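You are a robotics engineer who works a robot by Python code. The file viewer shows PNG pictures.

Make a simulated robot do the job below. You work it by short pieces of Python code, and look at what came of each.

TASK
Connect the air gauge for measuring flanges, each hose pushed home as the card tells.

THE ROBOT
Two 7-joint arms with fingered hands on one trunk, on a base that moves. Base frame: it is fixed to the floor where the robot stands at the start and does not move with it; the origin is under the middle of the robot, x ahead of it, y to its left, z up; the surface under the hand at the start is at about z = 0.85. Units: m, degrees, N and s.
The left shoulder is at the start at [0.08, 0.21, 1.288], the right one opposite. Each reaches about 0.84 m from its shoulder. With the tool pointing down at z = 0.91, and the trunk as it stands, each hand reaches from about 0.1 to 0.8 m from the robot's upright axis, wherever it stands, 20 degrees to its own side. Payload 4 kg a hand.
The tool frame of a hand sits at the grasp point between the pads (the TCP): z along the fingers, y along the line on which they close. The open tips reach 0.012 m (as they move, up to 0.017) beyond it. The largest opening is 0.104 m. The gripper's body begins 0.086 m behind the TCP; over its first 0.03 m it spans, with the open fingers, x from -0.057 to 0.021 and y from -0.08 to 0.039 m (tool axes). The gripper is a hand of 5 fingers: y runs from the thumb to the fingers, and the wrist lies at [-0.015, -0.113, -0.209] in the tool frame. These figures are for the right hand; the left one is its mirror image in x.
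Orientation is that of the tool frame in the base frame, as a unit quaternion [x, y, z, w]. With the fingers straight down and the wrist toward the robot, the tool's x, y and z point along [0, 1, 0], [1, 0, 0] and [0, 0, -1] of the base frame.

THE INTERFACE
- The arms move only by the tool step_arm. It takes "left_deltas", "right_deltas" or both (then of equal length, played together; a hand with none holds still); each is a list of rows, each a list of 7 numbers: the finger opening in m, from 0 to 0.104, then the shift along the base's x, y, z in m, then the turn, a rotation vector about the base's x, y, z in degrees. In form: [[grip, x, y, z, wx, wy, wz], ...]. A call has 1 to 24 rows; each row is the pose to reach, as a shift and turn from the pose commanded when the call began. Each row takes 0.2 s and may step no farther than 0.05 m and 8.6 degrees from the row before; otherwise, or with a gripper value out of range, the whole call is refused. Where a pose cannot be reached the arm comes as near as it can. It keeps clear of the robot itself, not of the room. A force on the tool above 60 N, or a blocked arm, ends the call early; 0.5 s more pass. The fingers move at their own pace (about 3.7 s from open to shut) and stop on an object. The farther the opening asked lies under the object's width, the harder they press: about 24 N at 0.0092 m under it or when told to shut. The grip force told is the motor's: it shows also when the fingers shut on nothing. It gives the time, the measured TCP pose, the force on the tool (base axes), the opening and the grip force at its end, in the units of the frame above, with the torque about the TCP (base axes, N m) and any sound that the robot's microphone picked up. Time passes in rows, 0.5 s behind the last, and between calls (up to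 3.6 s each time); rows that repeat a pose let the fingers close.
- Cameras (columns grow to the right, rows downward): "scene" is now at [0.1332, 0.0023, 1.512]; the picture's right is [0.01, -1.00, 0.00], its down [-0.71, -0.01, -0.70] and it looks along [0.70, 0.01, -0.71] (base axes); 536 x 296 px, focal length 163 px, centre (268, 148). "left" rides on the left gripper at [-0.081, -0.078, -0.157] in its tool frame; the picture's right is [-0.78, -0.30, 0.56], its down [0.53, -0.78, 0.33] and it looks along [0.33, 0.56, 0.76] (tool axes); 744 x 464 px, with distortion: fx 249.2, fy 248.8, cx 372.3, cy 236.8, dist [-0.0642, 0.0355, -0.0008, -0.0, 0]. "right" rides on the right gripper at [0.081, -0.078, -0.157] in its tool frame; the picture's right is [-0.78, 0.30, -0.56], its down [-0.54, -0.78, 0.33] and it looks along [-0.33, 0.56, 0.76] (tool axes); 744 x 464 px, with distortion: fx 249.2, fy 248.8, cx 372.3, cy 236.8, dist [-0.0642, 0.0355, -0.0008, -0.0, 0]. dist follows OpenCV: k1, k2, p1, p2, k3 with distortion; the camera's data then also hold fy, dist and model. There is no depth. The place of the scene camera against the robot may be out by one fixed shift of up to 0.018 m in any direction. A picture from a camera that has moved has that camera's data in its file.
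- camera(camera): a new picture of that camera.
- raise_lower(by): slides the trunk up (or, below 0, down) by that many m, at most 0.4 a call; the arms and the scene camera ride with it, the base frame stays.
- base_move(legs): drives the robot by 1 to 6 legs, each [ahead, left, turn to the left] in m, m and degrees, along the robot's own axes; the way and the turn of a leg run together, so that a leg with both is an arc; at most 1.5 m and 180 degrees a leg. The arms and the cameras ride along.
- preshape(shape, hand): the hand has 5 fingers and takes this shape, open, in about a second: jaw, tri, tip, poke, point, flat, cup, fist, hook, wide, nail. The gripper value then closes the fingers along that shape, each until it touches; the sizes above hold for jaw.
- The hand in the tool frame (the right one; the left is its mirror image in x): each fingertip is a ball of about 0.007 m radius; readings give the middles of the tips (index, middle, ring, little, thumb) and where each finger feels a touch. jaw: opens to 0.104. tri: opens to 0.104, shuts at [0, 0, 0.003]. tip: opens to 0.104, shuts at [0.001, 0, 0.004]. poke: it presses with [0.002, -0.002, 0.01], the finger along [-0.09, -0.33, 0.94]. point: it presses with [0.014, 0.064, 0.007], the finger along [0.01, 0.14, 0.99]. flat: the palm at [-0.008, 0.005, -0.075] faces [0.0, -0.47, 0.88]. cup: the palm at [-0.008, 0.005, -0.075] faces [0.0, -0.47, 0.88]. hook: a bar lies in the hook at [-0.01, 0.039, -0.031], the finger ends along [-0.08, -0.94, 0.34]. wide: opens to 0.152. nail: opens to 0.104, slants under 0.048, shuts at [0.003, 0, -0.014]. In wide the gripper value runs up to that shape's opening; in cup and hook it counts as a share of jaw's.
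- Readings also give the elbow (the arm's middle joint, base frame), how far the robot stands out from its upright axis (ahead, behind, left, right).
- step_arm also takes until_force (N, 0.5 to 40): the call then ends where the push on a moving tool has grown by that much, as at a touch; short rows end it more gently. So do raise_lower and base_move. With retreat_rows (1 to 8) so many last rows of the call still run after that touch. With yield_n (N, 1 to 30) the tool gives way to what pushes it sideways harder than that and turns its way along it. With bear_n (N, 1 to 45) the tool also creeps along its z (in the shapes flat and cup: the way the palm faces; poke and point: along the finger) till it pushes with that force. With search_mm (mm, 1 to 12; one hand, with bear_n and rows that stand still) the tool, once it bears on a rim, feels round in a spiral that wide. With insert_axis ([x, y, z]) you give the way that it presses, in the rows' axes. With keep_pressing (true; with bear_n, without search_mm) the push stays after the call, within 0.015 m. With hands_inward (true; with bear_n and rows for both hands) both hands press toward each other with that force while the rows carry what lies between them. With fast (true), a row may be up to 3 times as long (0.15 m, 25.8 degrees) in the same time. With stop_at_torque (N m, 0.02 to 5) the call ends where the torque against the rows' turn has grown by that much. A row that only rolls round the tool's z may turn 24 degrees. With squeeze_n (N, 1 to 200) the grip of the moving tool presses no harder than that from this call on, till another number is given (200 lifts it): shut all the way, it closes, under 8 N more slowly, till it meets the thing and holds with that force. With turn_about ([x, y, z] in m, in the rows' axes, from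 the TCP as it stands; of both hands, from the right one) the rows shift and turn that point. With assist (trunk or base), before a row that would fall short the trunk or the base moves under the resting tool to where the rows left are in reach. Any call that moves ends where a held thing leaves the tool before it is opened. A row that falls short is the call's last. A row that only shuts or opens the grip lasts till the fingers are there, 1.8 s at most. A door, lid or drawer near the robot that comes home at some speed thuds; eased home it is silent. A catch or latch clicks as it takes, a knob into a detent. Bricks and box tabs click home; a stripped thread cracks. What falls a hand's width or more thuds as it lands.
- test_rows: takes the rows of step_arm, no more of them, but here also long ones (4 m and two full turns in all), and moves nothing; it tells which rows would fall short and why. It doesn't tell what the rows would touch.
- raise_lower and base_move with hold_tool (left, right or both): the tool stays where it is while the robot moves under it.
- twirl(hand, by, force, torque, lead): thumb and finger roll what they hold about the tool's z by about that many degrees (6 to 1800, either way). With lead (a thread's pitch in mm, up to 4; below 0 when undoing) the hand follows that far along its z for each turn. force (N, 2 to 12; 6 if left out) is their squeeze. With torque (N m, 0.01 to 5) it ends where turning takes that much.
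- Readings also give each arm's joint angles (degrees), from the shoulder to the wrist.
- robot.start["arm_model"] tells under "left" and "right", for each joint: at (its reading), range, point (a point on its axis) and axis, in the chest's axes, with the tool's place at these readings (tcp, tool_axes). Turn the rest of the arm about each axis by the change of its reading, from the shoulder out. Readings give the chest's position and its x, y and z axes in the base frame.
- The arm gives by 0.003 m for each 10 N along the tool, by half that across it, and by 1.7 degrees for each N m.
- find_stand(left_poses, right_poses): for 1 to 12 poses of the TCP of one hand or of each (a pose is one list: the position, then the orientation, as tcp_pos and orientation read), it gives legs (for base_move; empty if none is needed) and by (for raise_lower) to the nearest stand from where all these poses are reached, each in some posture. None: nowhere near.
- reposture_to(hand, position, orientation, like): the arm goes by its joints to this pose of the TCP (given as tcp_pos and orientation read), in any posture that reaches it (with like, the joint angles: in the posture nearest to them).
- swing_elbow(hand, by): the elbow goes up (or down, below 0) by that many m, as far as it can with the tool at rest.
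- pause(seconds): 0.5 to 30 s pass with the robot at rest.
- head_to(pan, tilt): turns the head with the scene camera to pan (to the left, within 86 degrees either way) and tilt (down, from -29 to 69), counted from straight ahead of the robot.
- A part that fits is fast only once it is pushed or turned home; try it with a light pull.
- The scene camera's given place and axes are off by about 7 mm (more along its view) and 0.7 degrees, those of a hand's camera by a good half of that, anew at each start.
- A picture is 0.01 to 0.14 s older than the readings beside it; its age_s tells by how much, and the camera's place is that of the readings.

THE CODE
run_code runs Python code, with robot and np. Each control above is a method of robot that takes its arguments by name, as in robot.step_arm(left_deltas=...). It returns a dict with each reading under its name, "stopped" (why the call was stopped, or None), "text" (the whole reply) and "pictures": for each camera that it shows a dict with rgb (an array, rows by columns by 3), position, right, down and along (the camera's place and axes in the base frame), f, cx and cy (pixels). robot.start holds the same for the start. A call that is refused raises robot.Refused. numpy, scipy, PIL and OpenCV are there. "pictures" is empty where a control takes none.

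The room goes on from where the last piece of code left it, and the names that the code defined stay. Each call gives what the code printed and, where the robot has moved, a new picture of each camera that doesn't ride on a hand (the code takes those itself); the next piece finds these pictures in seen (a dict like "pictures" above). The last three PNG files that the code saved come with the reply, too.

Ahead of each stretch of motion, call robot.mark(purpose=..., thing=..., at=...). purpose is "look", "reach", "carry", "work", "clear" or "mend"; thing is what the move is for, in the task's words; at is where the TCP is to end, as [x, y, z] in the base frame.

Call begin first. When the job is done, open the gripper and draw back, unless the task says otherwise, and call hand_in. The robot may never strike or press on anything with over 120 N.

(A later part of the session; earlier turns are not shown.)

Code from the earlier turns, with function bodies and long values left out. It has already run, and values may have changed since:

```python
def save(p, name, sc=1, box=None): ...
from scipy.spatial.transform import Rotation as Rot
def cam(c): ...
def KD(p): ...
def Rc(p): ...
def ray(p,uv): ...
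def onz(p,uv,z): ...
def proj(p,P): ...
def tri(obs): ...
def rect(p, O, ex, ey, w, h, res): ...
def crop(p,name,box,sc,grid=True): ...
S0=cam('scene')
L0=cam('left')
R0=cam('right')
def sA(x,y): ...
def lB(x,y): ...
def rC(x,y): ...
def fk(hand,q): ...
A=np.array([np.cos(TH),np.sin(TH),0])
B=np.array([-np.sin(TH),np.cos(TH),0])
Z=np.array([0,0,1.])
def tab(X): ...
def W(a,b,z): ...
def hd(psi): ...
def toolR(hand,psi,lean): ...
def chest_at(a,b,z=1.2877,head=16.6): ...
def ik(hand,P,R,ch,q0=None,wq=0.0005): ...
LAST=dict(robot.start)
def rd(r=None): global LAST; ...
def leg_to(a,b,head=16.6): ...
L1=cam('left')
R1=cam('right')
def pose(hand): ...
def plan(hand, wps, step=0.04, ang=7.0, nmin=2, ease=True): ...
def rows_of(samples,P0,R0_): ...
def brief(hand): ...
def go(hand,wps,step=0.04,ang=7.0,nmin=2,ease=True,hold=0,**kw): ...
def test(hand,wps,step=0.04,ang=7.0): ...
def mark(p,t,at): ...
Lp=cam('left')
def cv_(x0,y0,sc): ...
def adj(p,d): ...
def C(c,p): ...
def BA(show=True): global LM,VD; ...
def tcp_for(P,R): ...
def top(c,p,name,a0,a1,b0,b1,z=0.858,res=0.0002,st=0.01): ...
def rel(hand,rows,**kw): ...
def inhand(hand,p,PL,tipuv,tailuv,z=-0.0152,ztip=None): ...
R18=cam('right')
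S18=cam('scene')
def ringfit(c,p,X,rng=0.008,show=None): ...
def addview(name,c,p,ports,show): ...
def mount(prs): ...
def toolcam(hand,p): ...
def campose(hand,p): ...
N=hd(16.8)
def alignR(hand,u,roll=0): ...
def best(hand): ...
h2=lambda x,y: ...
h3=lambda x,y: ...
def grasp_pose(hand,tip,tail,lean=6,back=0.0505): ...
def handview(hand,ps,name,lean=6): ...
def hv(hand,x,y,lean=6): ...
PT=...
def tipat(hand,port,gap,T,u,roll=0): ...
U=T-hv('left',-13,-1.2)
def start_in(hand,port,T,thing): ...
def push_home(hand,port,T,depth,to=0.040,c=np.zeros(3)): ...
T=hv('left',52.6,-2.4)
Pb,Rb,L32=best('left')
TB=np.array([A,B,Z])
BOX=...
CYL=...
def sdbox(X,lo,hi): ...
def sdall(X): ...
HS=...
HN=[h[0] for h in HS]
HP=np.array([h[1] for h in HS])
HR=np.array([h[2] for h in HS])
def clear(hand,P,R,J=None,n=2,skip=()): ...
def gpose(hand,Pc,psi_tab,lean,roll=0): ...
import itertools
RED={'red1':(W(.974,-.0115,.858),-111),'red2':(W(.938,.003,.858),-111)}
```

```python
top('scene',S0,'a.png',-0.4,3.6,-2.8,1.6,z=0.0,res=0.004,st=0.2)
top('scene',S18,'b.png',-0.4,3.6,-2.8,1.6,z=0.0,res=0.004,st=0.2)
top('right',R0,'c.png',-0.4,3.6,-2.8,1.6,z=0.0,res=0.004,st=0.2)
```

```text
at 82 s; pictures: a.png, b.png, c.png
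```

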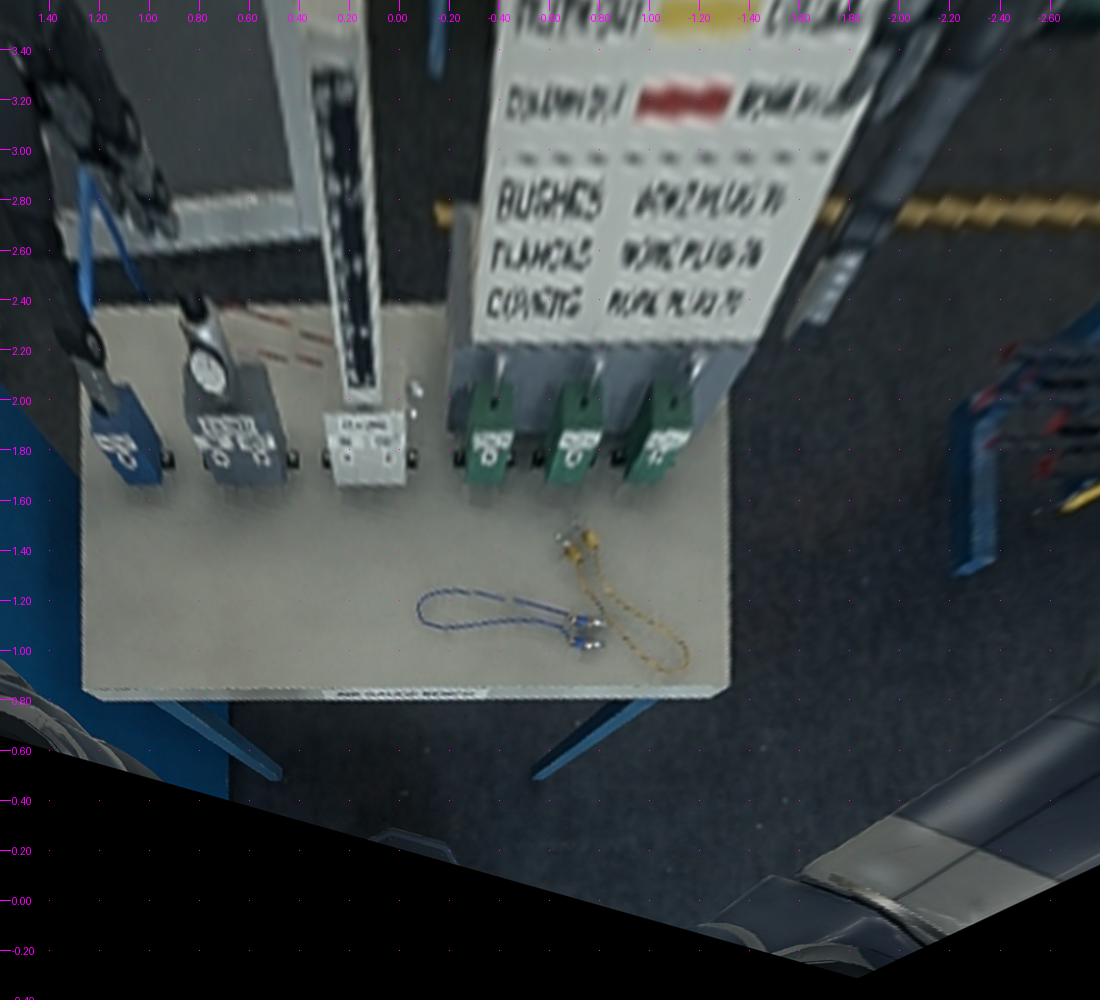

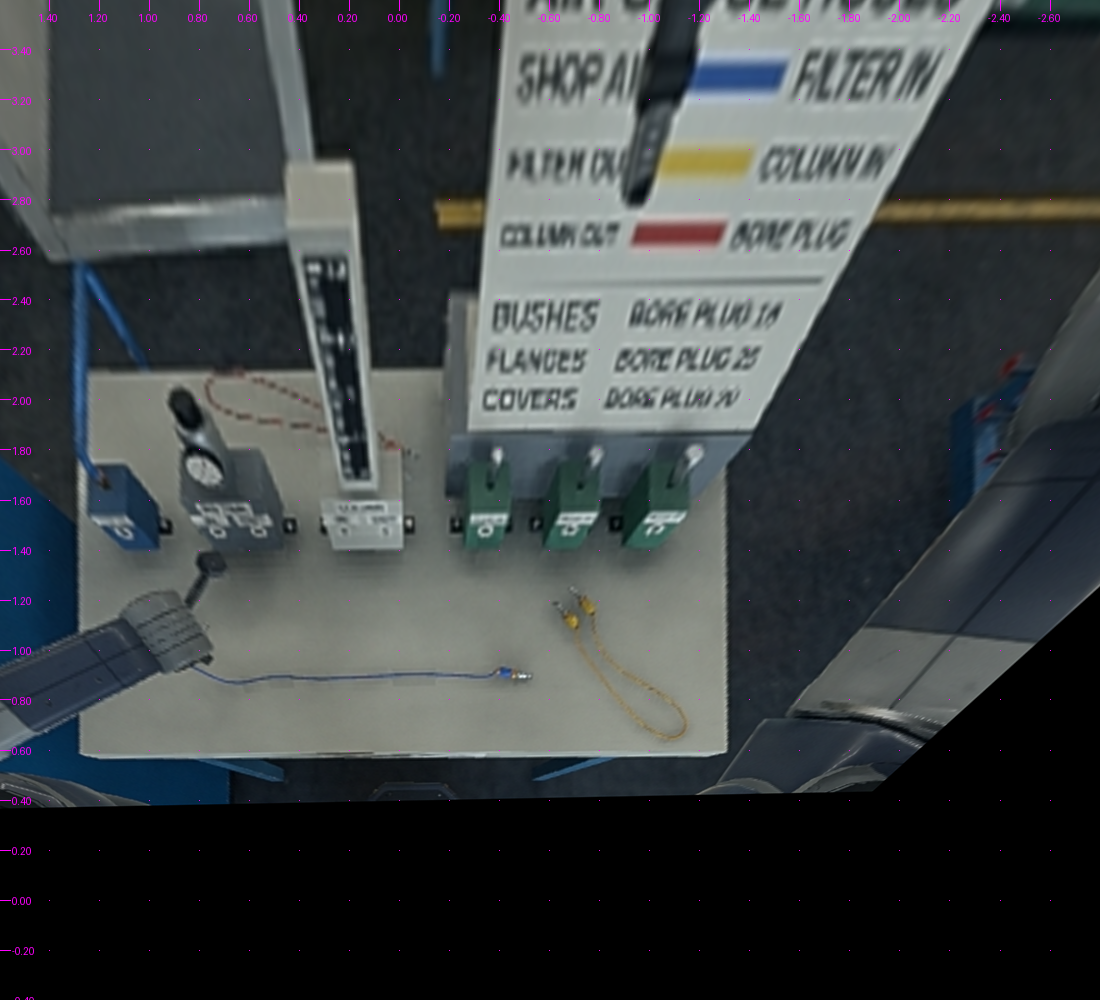

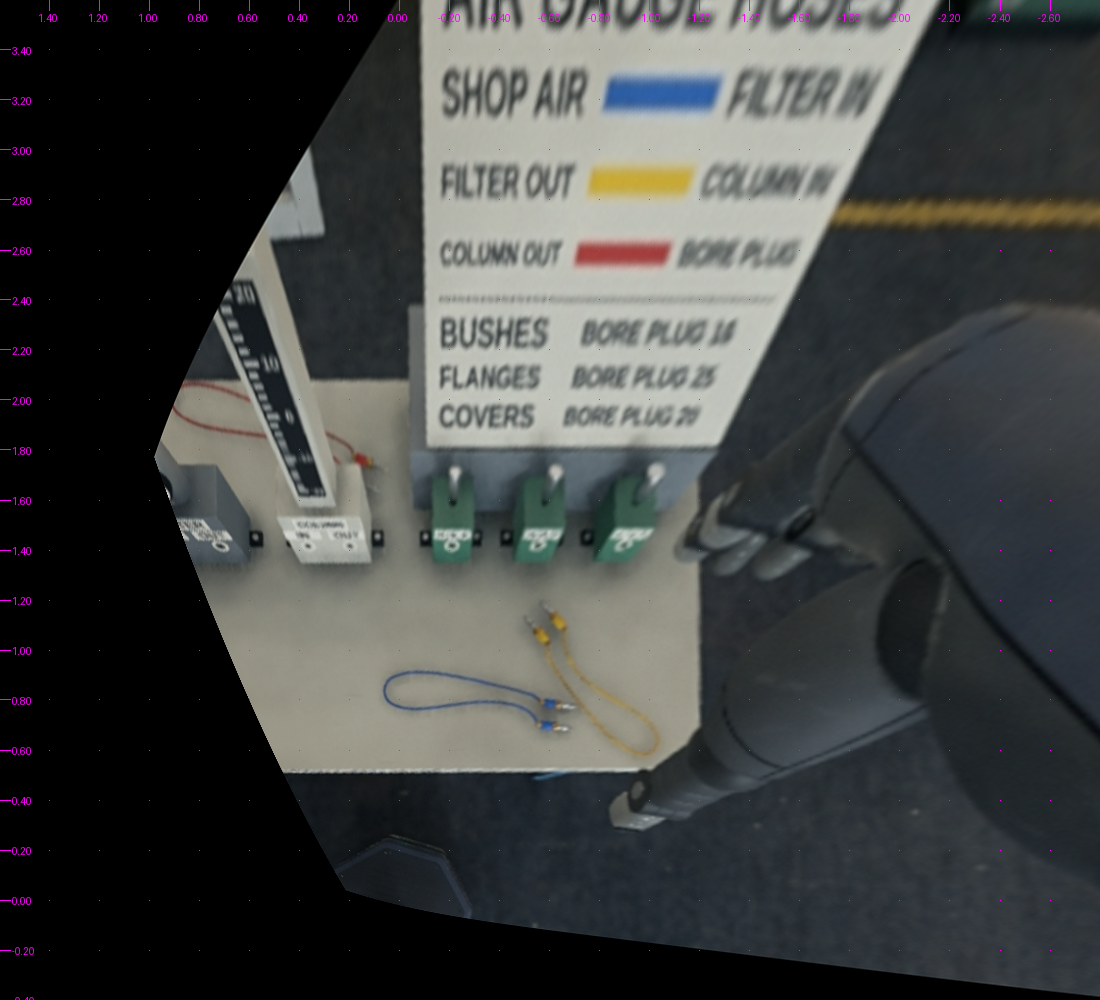

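```python
ty=top('right',R1,'a.png',0.62,0.76,-0.40,-0.26,z=0.8573,res=0.00015)
top('left',L1,'b.png',0.62,0.76,-0.40,-0.26,z=0.8573,res=0.00015)
q0=LAST['left_joint angles']
P,R=gpose('left',W(.667,-.324,.858),37,6)
for st in [(0.18,-0.38),(0.17,-0.42),(0.15,-0.48),(0.14,-0.55)]:
    q,e,er,J=ik('left',P,R,chest_at(*st),q0); print(st,q.round(0),round(e,3),round(er,1),tab(J[3]),clear('left',P,R,J))
for port,roll in (('fout',0),('colin',12)):
    P,R=tipat('left',port,-0.034,T,U,roll)
    for st in [(0.2,-0.12),(0.2,-0.2),(0.2,-0.28)]:
        q,e,er,J=ik('left',P,R,chest_at(*st),q0); q2=ik('left',P-0.08*N,R,chest_at(*st),q0)[0]; print(port,st,q.round(0),q2[5].round(0),round(e,3),round(er,1),clear('left',P,R,J,3))
```

```text
(0.18, -0.38) [ -17.   57.  -61.   30.   39. -110.  172.] 0.0 0.0 [ 0.5025 -0.2245  1.1177] [(0.027, 'table', 'ipip'), (0.058, 'p2', 'cam')]
(0.17, -0.42) [  -9.   56.  -66.   35.   40. -110.  170.] 0.0 0.0 [ 0.4961 -0.23    1.1155] [(0.027, 'table', 'ipip'), (0.058, 'p2', 'cam')]
(0.15, -0.48) [  -0.   56.  -68.   37.   37. -109.  164.] 0.0 0.0 [ 0.4756 -0.2526  1.1147] [(0.027, 'table', 'ipip'), (0.058, 'p2', 'cam')]
(0.14, -0.55) [  10.   55.  -71.   41.   34. -108.  158.] 0.0 0.0 [ 0.4564 -0.2785  1.1122] [(0.027, 'table', 'ipip'), (0.058, 'p2', 'cam')]
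fout (0.2, -0.12) [ 32.  60. -84.  57.  26. -92. 121.] -100.0 0.0 0.0 [(0.002, 'filter', 'tbase'), (0.007, 'dial', 'imcp'), (0.015, 'reg', 'palm')]
fout (0.2, -0.2) [ 40.  61. -84.  54.  26. -85. 114.] -92.0 0.0 0.0 [(0.002, 'filter', 'tbase'), (0.007, 'dial', 'imcp'), (0.015, 'reg', 'palm')]
fout (0.2, -0.28) [ 45.  63. -84.  46.  28. -76. 105.] -83.0 0.0 0.0 [(0.002, 'filter', 'tbase'), (0.007, 'dial', 'imcp'), (0.015, 'reg', 'palm')]
colin (0.2, -0.12) [   3.   61.  -82.   41.   25. -103.  134.] -115.0 0.0 0.0 [(0.001, 'colbase', 'tbase'), (0.018, 'column', 'tbase'), (0.055, 'filter', 'ipip')]
colin (0.2, -0.2) [  17.   60.  -86.   49.   22. -100.  130.] -111.0 0.0 0.0 [(0.001, 'colbase', 'tbase'), (0.018, 'column', 'tbase'), (0.055, 'filter', 'ipip')]
colin (0.2, -0.28) [ 28.  60. -89.  52.  20. -95. 125.] -104.0 0.0 0.0 [(0.001, 'colbase', 'tbase'), (0.018, 'column', 'tbase'), (0.055, 'filter', 'ipip')]
at 82 s; pictures: a.png, b.png
```

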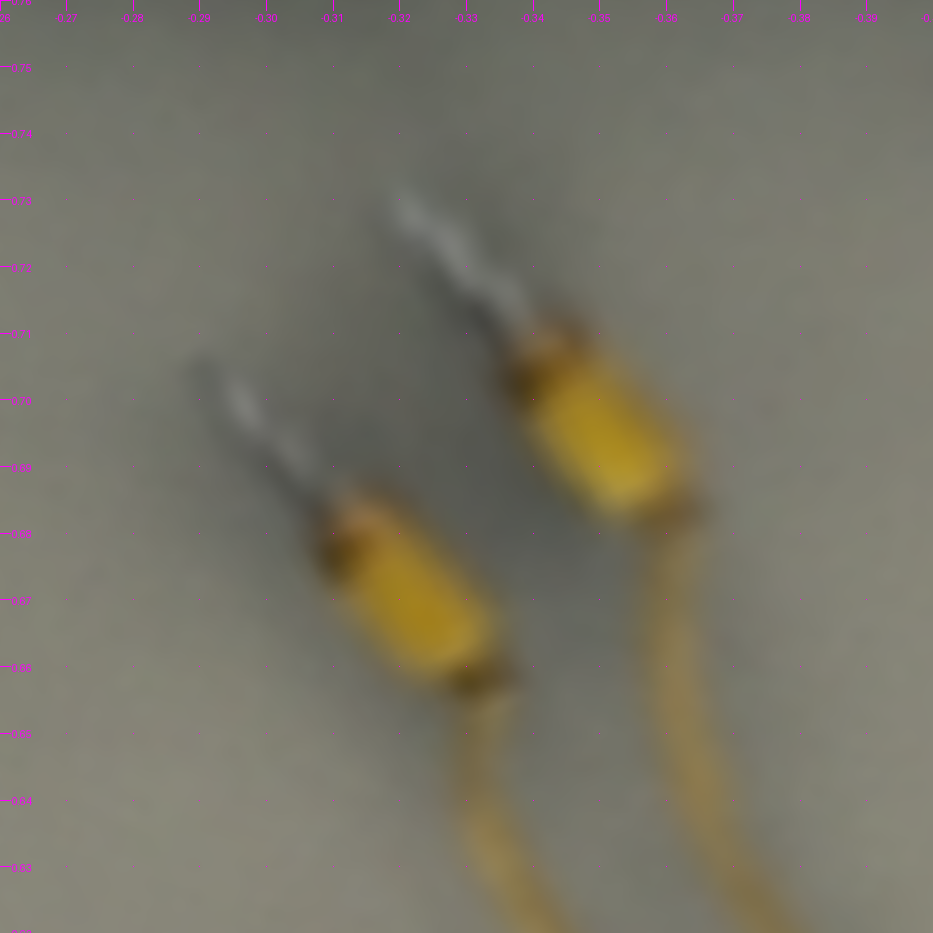

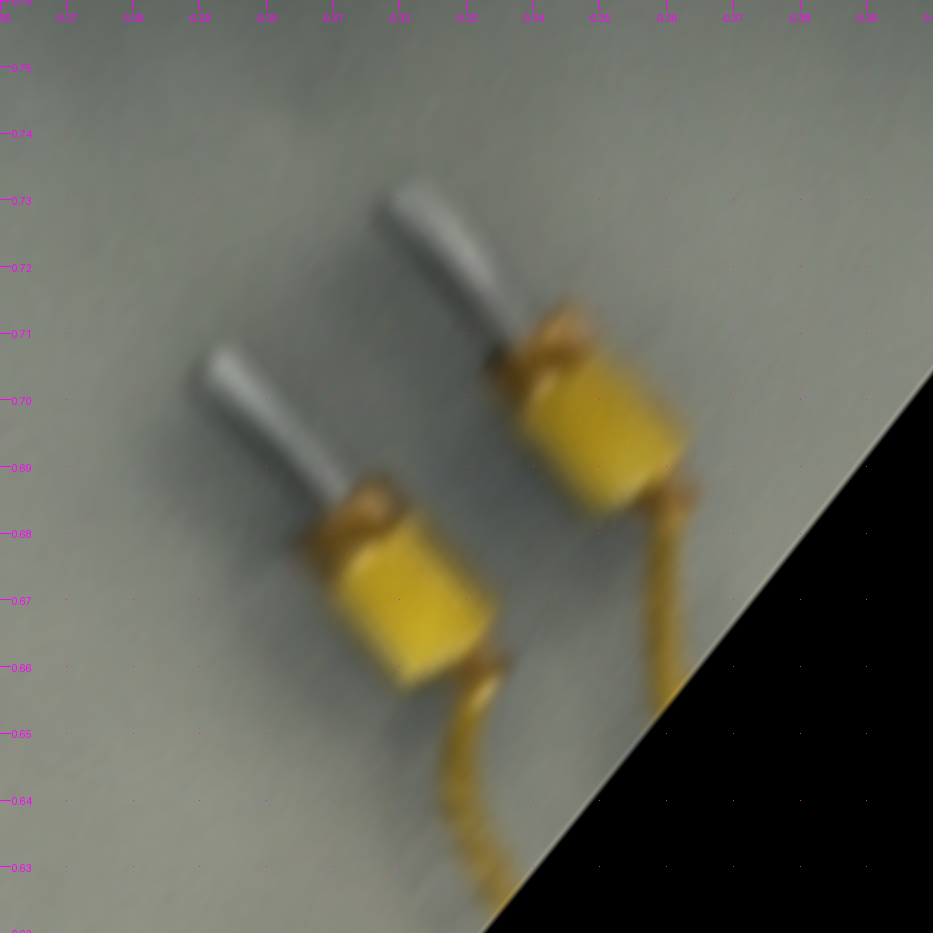

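```python
mark('clear','blue hose at FILTER IN',W(0.67,0.19,0.925))
r=rel('left',[(0.010,0.0035*N),(0.026,0.0035*N)])
P,R=pose('left')
r=go('left',[(P-0.022*R[:,2]-0.005*N,R,0.026),(W(0.72,0.25,0.925),toolR('left',20,6),0.026),(W(0.67,0.185,0.925),toolR('left',25,6),0.024)],step=0.03)
L33=cam('left'); save(L33,'a.png',2); S33=cam('scene'); crop(S33,'b.png',(130,130,280,230),9)
mark('reach','yellow hose',W(0.667,-0.324,0.843))
r=rd(robot.base_move(legs=[leg_to(0.135,-0.55,16.8)])); brief('left'); print(r['robot x, y, heading'],tab(r['robot x, y, heading'][:2]+[0]))
Pt,Rg,psi=grasp_pose('left',ty(205,352),ty(490,685)); print(tab(Pt),psi)
test('left',[(Pt+0.025*Z,Rg,0.023),(Pt,Rg,0.023)])
L34=cam('left'); PL34=pose('left'); save(L34,'c.png',2)
```

```text
t 83.4 stopped None | left tab [0.7794 0.2842 0.8801] F(tab) [-0.9 -1.  -0.5] T [0.0, 0.02, 0.0] open 0.0262 gf 0.0 q [24.7, 59.3, -89.7, 53.0, 18.6, -98.5, 127.7] elbow [0.505  0.2871 1.1356]
    ["left joints allow a turn about the tool's z of: [120.0, -50.0]"]
t 85.4 stopped None | left tab [0.6683 0.1851 0.9267] F(tab) [-0.2 -0.4  0.7] T [0.01, -0.04, 0.01] open 0.0244 gf 0.0 q [33.0, 62.9, -94.6, 86.9, 41.2, -115.3, 152.7] elbow [0.491  0.3274 1.1558]
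    ["left joints allow a turn about the tool's z of: [140.0, -20.0]"]
t 88.5 stopped None | left tab [ 0.6038 -0.2983  0.9245] F(tab) [ 0.8  0.3 -0.1] T [0.03, 0.01, 0.0] open 0.0244 gf 0.0 q [33.0, 62.9, -94.5, 86.9, 41.3, -115.3, 152.4] elbow [ 0.4261 -0.1588  1.1527]
[0.2821, -0.4742, 17.2] [ 0.1349 -0.535   0.    ]
[ 0.6671 -0.3238  0.8432] 57.15875881056715
7 every row is in reach
left fingertips at the last pose, as now bent (base frame): [[0.717, -0.111, 0.859], [0.729, -0.135, 0.891], [0.722, -0.152, 0.898], [0.716, -0.163, 0.902], [0.75, -0.133, 0.86]]
at 89 s; pictures: scene, a.png, b.png, c.png
```

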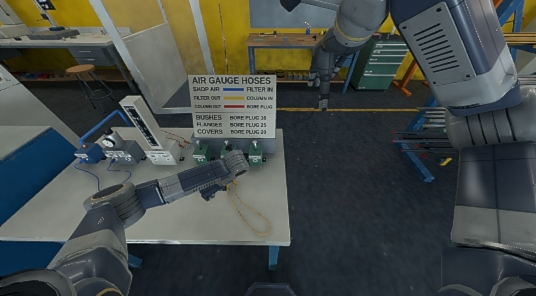

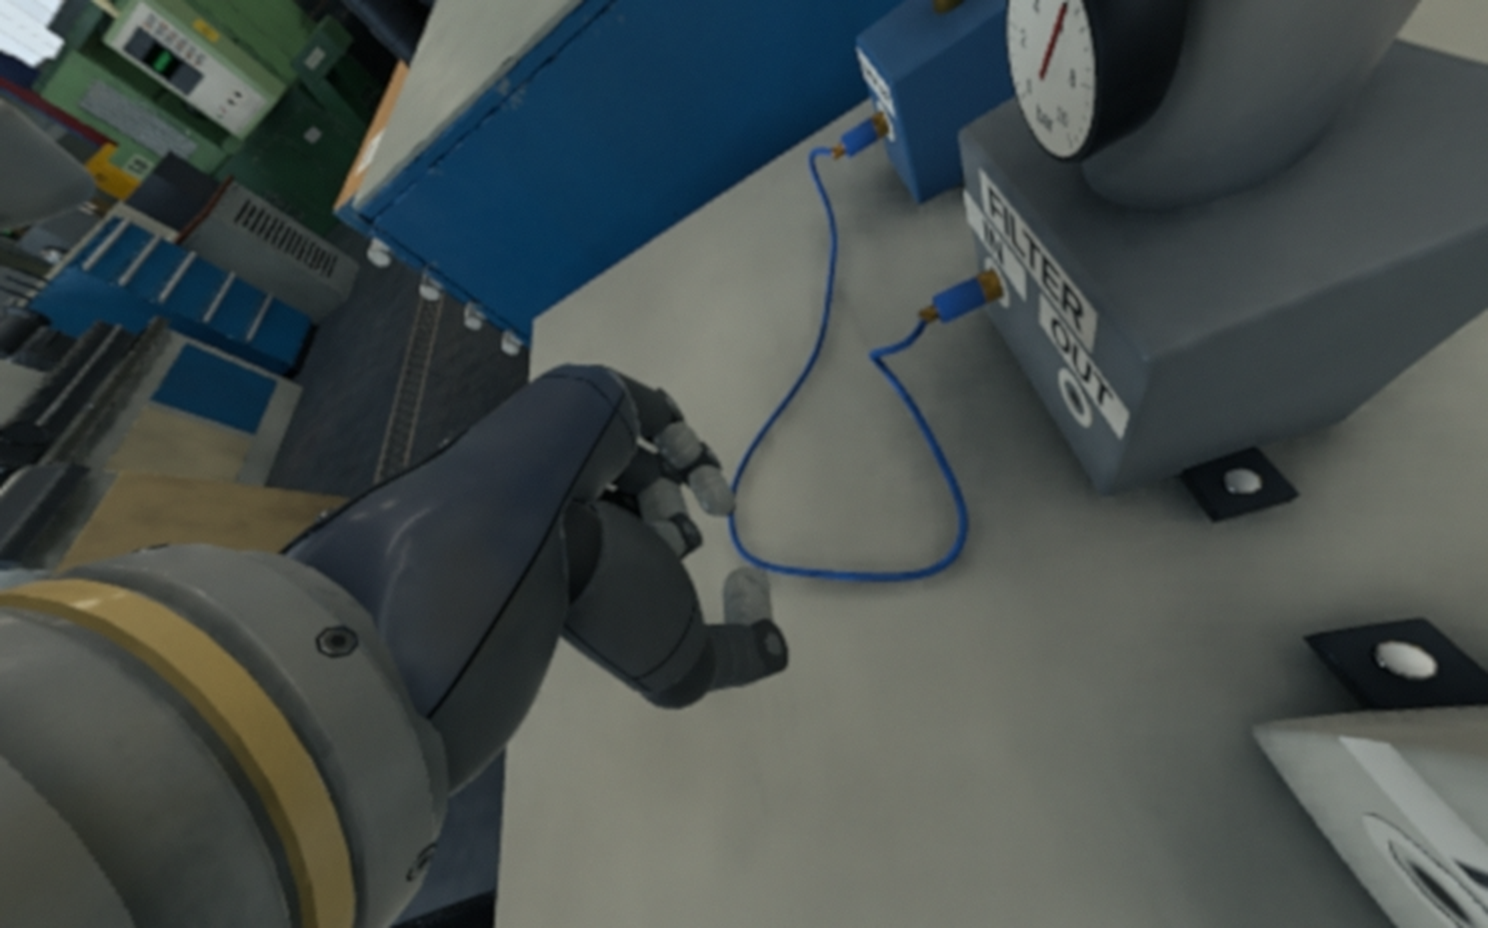

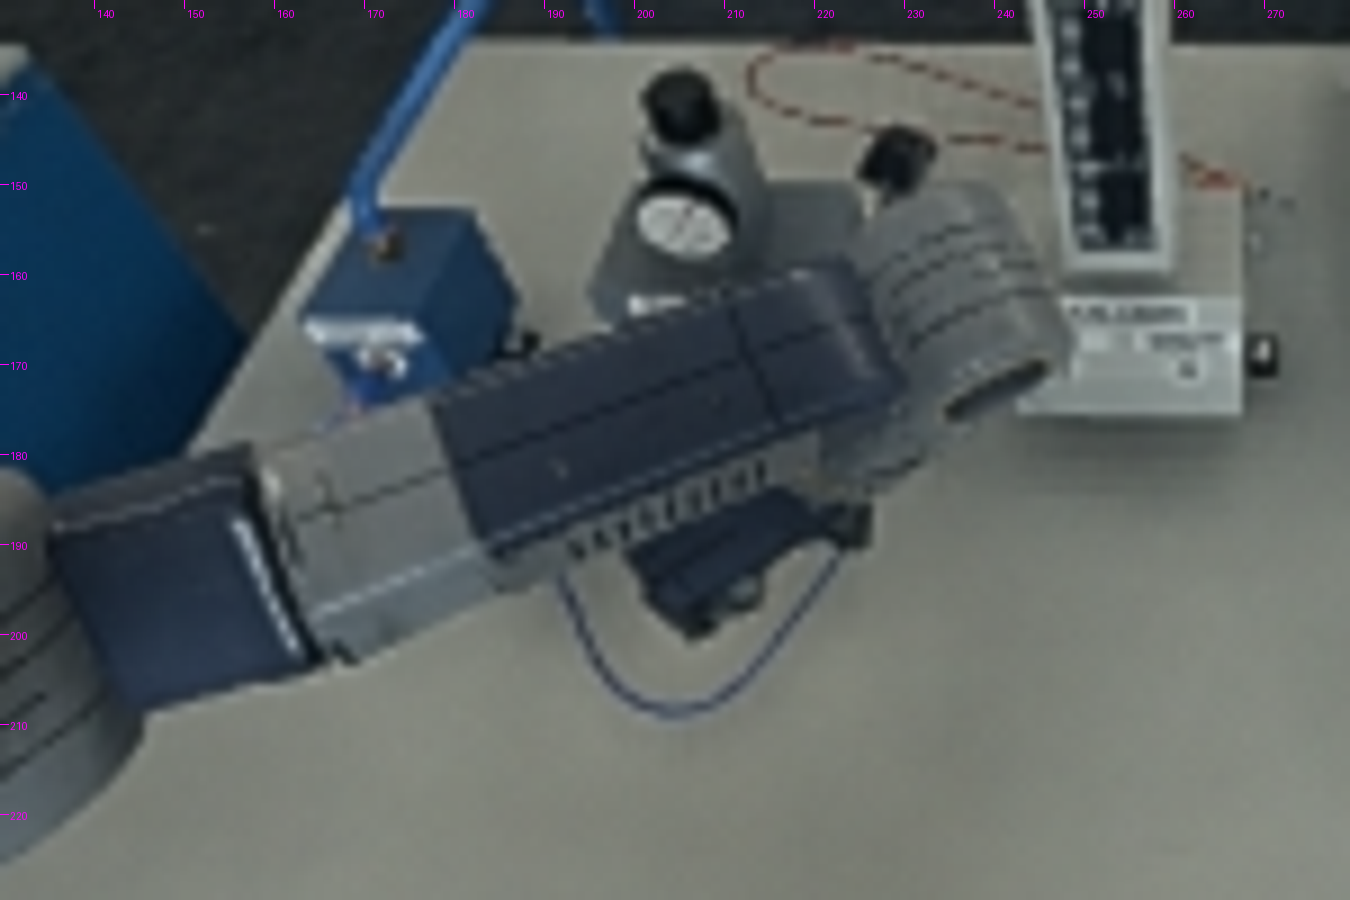

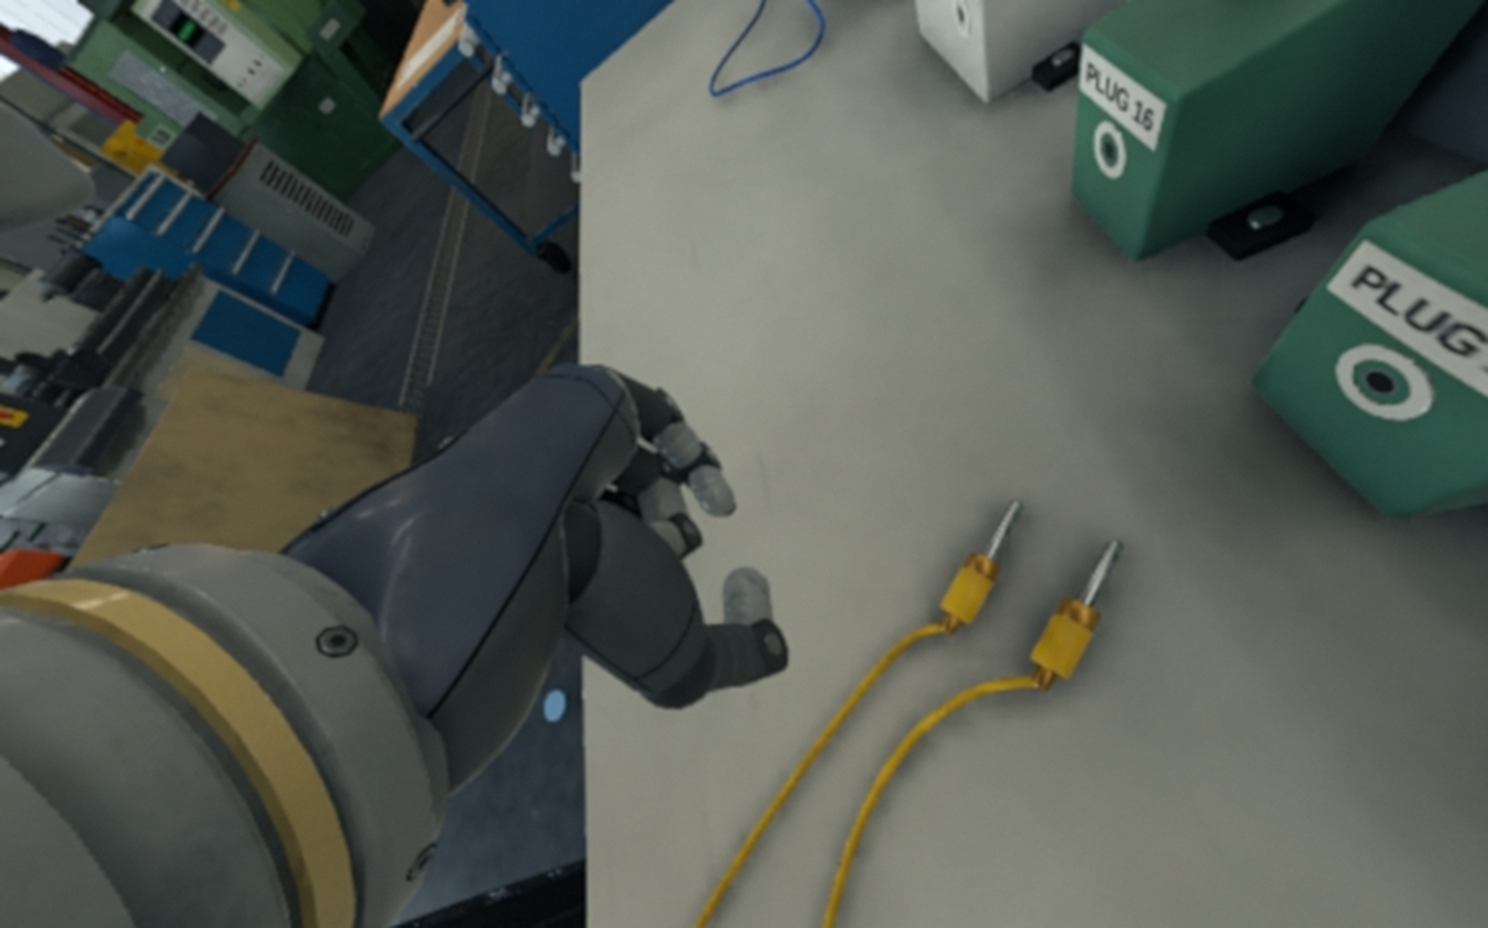

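```python
q=C('left',L34); tip=onz(q,h2(1017,501),0.8573); tail=onz(q,h2(947,628),0.8573); print(tab(tip),tab(tail))
Pt,Rg,psi=grasp_pose('left',tip,tail); print(tab(Pt),psi)
Ph=Pt+0.0018*Rg[:,1]
r=go('left',[(Ph+0.04*Z-0.008*A,Rg,0.021),(Ph+0.019*Z,Rg,0.021)],step=0.02,ang=6)
Pb,Rb,L35=best('left'); t35=top('left',L35,'a.png',0.63,0.75,-0.39,-0.27,z=0.8573,res=0.00012)
print([tab(Pb+Rb@np.array(r['left_fingertips'][i])) for i in (0,4)],r['left_fingertips'], np.degrees(Rot.from_matrix(Rb@Rg.T).as_rotvec()))
```

```text
[ 0.7044 -0.2915  0.8573] [ 0.6573 -0.3344  0.8573]
[ 0.6653 -0.3258  0.8432] 58.915252937078854
t 90.7 stopped None | left tab [ 0.6641 -0.3274  0.8632] F(tab) [0.9 0.  0.7] T [0.01, 0.05, 0.0] open 0.021 gf 0.1 q [8.1, 62.3, -81.5, 39.2, 50.8, -108.3, 166.3] elbow [ 0.4735 -0.2667  1.1473]
    ["left joints allow a turn about the tool's z of: [360.0, -10.0]"]
[array([ 0.6521, -0.312 ,  0.8779]), array([ 0.6762, -0.3386,  0.8783])] [[-0.0028, 0.0183, -0.0144], [0.0085, -0.0044, -0.0466], [0.0254, -0.0072, -0.0547], [0.0366, -0.0074, -0.0619], [-0.0027, -0.0176, -0.0148]] [0.10883669 0.00731291 0.08647232]
at 91 s; pictures: scene, a.png
```

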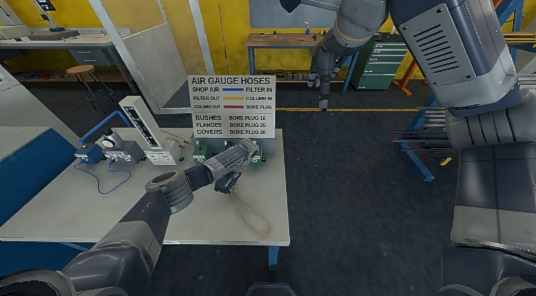

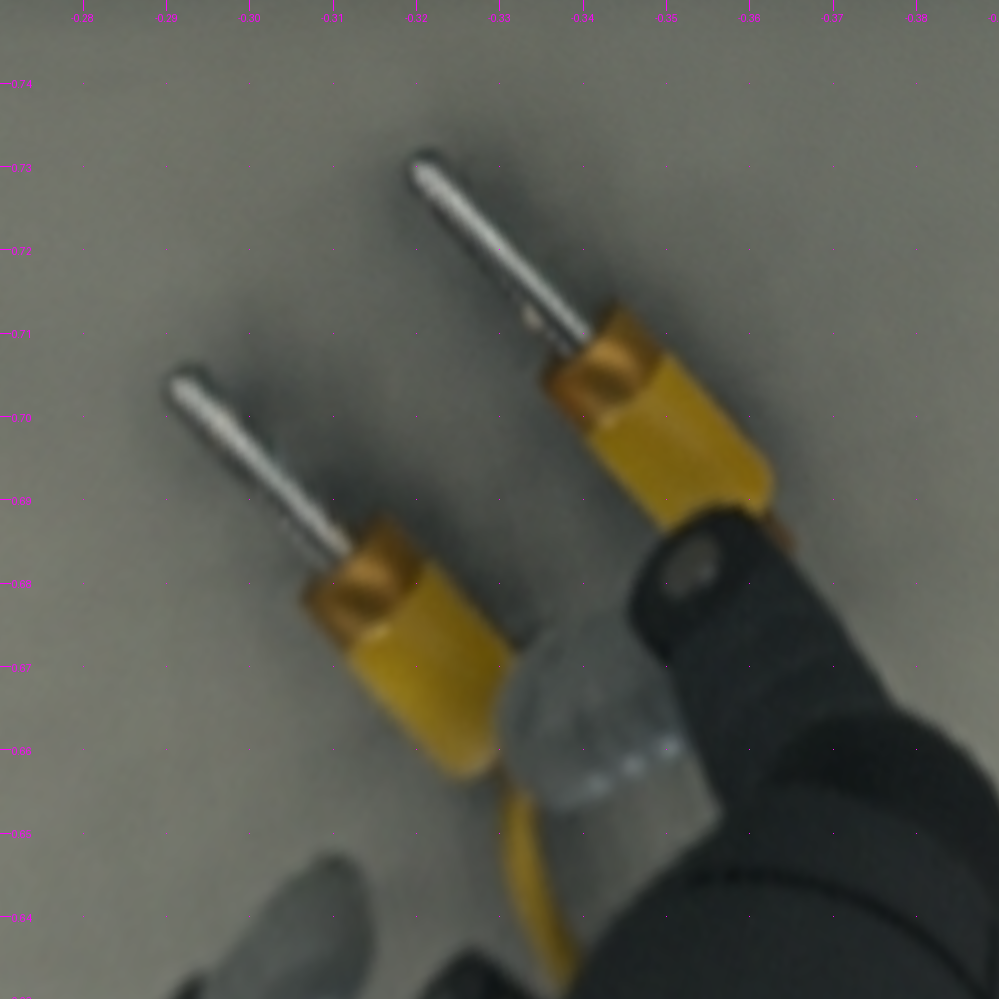

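```python
Pt,Rg,psi=grasp_pose('left',t35(173,378),t35(500,762)); print(tab(Pt),psi)
y=Rg[:,1]
r=go('left',[(Pt+0.0015*y+0.0065*Z,Rg,0.021),(Pt+0.011*y+0.001*Z,Rg,0.021)],step=0.004,until_force=5,ease=False)
Pb,Rb,L36=best('left'); t36=top('left',L36,'a.png',0.63,0.75,-0.39,-0.27,z=0.8573,res=0.00012)
print([tab(Pb+Rb@np.array(r['left_fingertips'][i])) for i in (0,4)]); handview('left',[L36],'b.png')
```

```text
[ 0.6644 -0.3237  0.8432] 57.01647019088289
t 92.4 stopped stopped in row 6 (left hand): the force on the tool changed by as much as was asked; the commanded pose now lies on the row's line, as far along as the tool got | left tab [ 0.6647 -0.3214  0.8525] F(tab) [-0.7  0.4  3.1] T [-0.1, -0.13, -0.03] open 0.0208 gf 0.1 q [8.2, 61.3, -82.0, 38.3, 49.5, -106.3, 164.2] elbow [ 0.4718 -0.2668  1.1413]
    ['left_touch: [-, -, -, -, [0.0007, -0.0429, -0.0122]]', "left joints allow a turn about the tool's z of: [360.0, -20.0]", "stopped in row 6 (left hand): the force on the tool changed by as much as was asked; the commanded pose now lies on the row's line, as far along as the tool got"]
[array([ 0.6532, -0.3058,  0.8669]), array([ 0.6757, -0.3342,  0.8668])]
at 92 s; pictures: scene, a.png, b.png
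```

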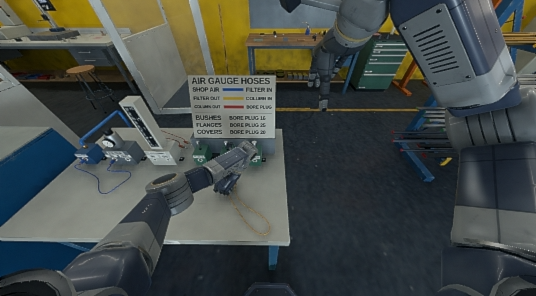

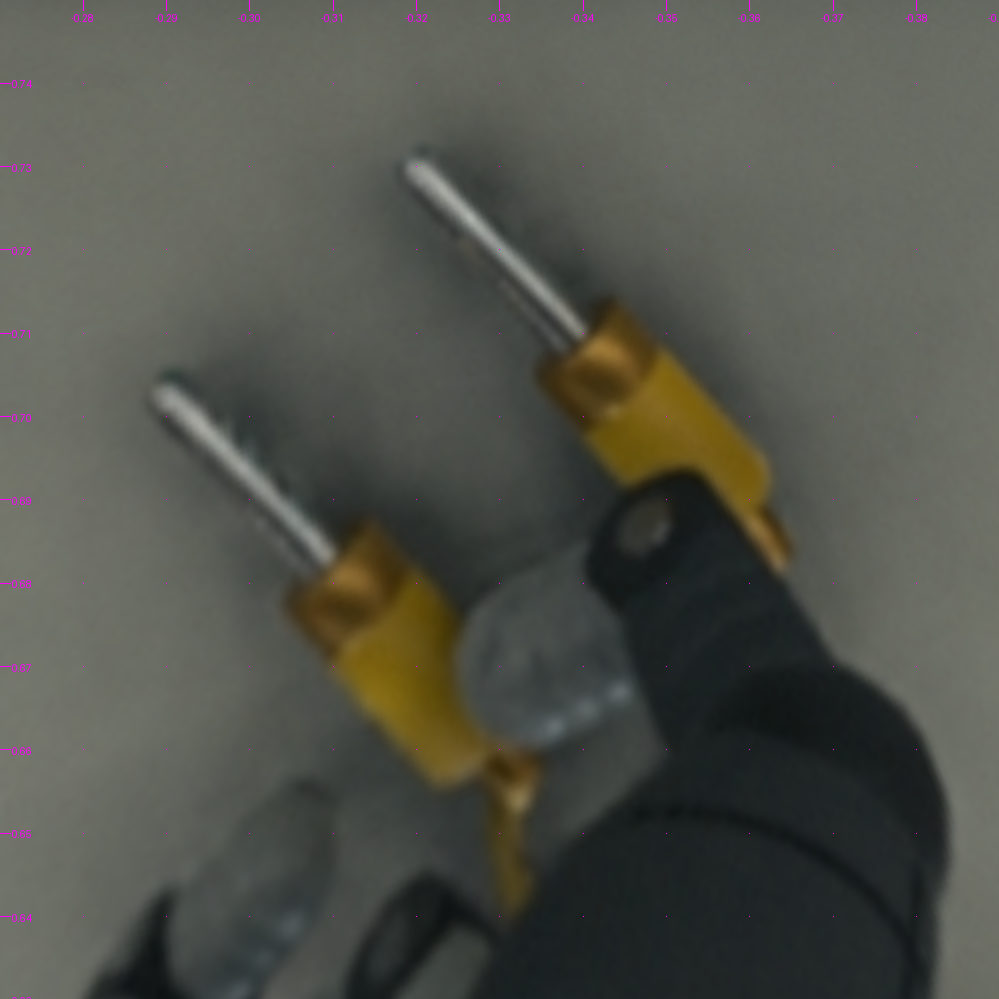

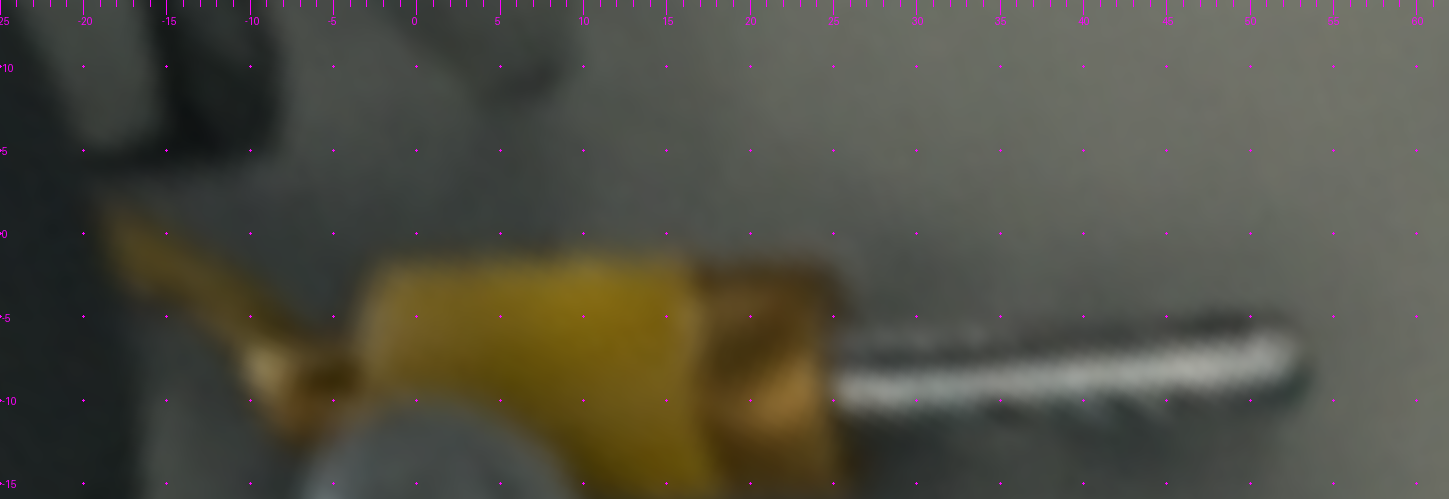

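```python
r=rel('left',[(0.021,y*s+Z*h) for s,h in [(0.001,0.001),(0.004,0.0012),(0.007,0.0008),(0.010,-0.0002),(0.013,-0.002),(0.016,-0.004),(0.019,-0.006),(0.021,-0.007)]],until_force=7)
Pb,Rb,L37=best('left'); t37=top('left',L37,'a.png',0.61,0.74,-0.38,-0.25,z=0.8573,res=0.00013)
print([tab(Pb+Rb@np.array(r['left_fingertips'][i])) for i in (0,4)]); handview('left',[L37],'b.png')
```

```text
t 94.5 stopped None | left tab [ 0.6517 -0.3069  0.8436] F(tab) [ 0.6 -0.2  1. ] T [0.0, -0.01, -0.01] open 0.0216 gf 0.2 q [12.4, 59.3, -83.1, 42.8, 47.9, -106.5, 165.0] elbow [ 0.4607 -0.2484  1.1381]
    ['left_touch: [-, -, -, -, [0.0008, -0.0173, -0.0084]]', "left joints allow a turn about the tool's z of: [360.0, -20.0]"]
[array([ 0.6404, -0.2913,  0.8579]), array([ 0.6643, -0.321 ,  0.8583])]
at 94 s; pictures: scene, a.png, b.png
```

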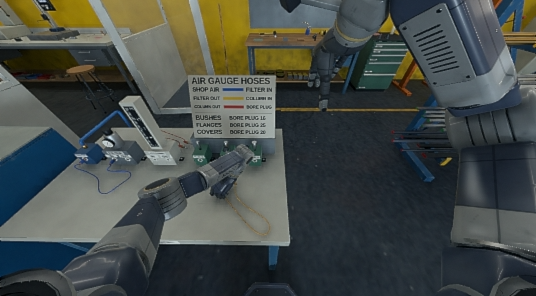

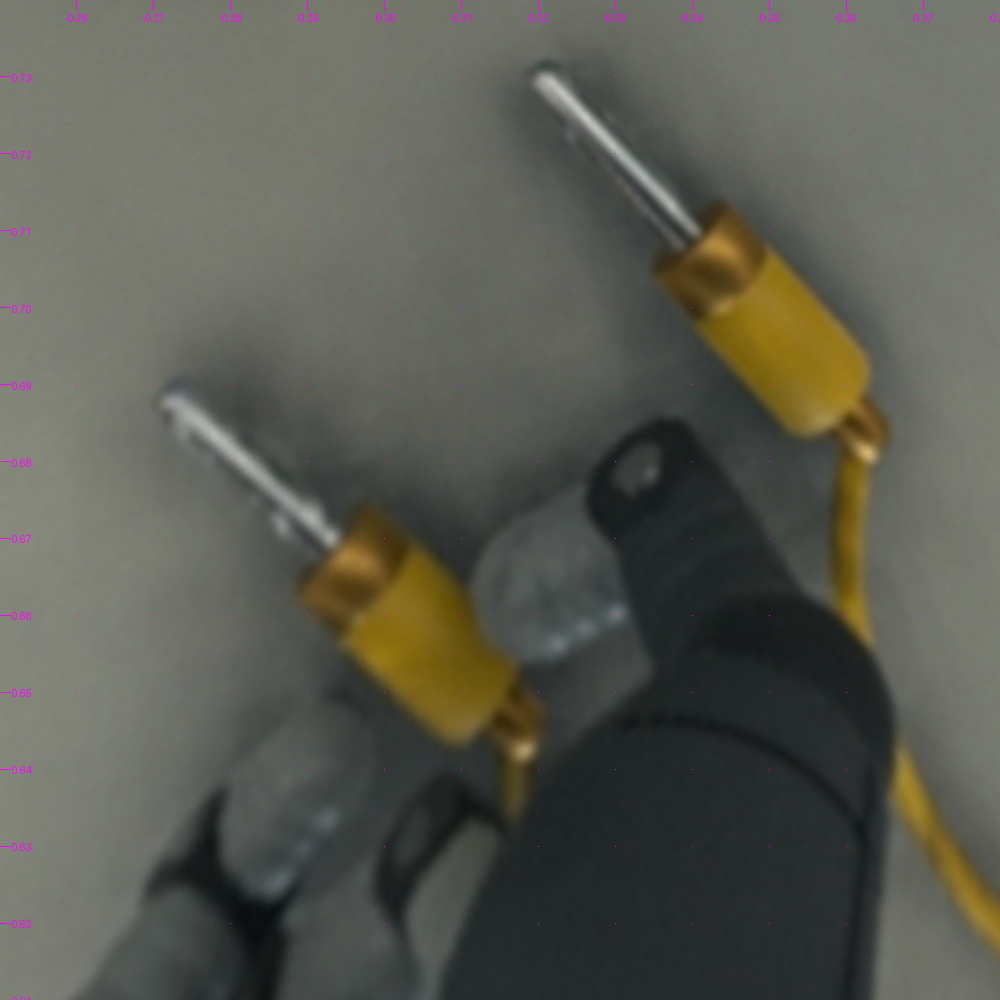

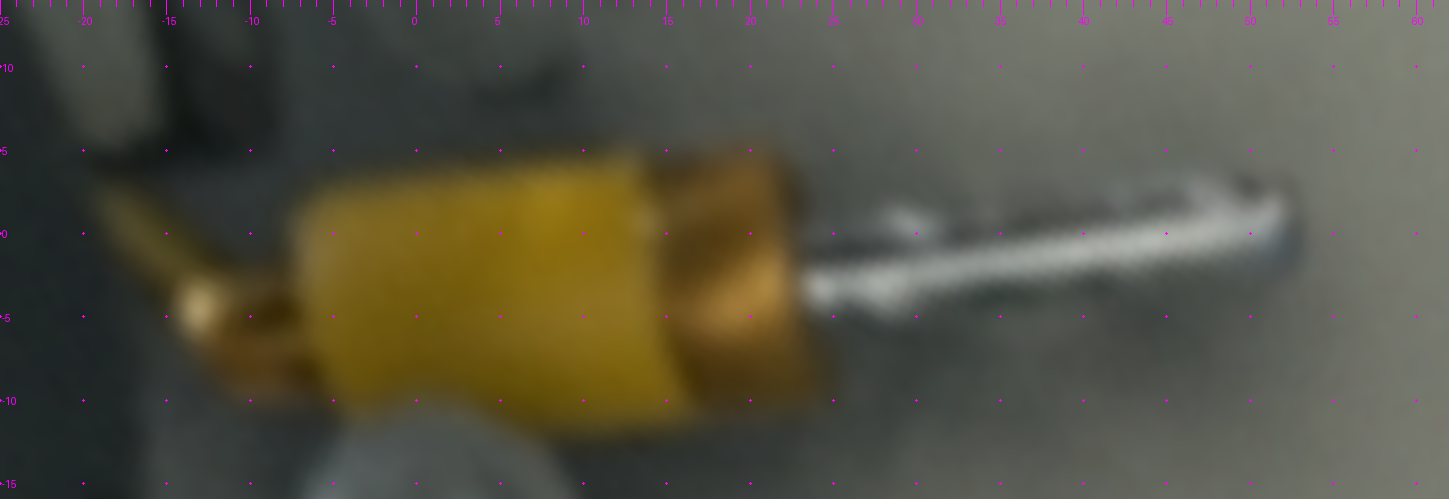

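```python
r=rel('left',[(0.021,-0.002*Z)]*2+[(0.0,-0.002*Z)]*2,bear_n=3,squeeze_n=8)
Pb,Rb,L38=best('left'); print([tab(Pb+Rb@np.array(r['left_fingertips'][i])) for i in (0,4)],'plane z at tip',(Pb+Rb@hv('left',54,0))[2])
mark('carry','yellow hose to FILTER OUT',PT['fout']-0.06*N-0.015*Z)
r=rel('left',[(0.0,Z*h) for h in (0.003,0.009,0.017,0.025)])
L39=cam('left'); handview('left',[L38,L39],'a.png')
```

```text
t 96.4 stopped None | left tab [ 0.652  -0.3061  0.8422] F(tab) [-1.4 -0.3  2.8] T [0.03, -0.01, 0.04] open 0.0093 gf 8.3 q [12.3, 59.2, -83.0, 42.4, 47.7, -106.4, 164.9] elbow [ 0.4619 -0.247   1.1333]
    ['left_mean force: [0.1, -0.07, 3.43]', 'left_touch: [[-0.0048, 0.0073, -0.0121], -, -, -, [-0.002, -0.0078, -0.0139]]', 'right_mean force: [-0.03, 0.0, -0.09]', "left joints allow a turn about the tool's z of: [360.0, -20.0]"]
[array([ 0.6454, -0.2967,  0.8574]), array([ 0.6609, -0.3142,  0.8579])] plane z at tip 0.8573257477802652
t 97.6 stopped None | left tab [ 0.6511 -0.3048  0.8671] F(tab) [-0.4  0.2  0.1] T [0.01, -0.01, 0.01] open 0.0088 gf 7.9 q [14.8, 60.5, -82.1, 47.8, 47.6, -110.5, 165.7] elbow [ 0.4599 -0.2335  1.1405]
    ['left_touch: [[-0.004, 0.0062, -0.0139], -, -, -, [-0.0024, -0.0079, -0.0152]]', "left joints allow a turn about the tool's z of: [360.0, -20.0]"]
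at 98 s; pictures: scene, a.png
```

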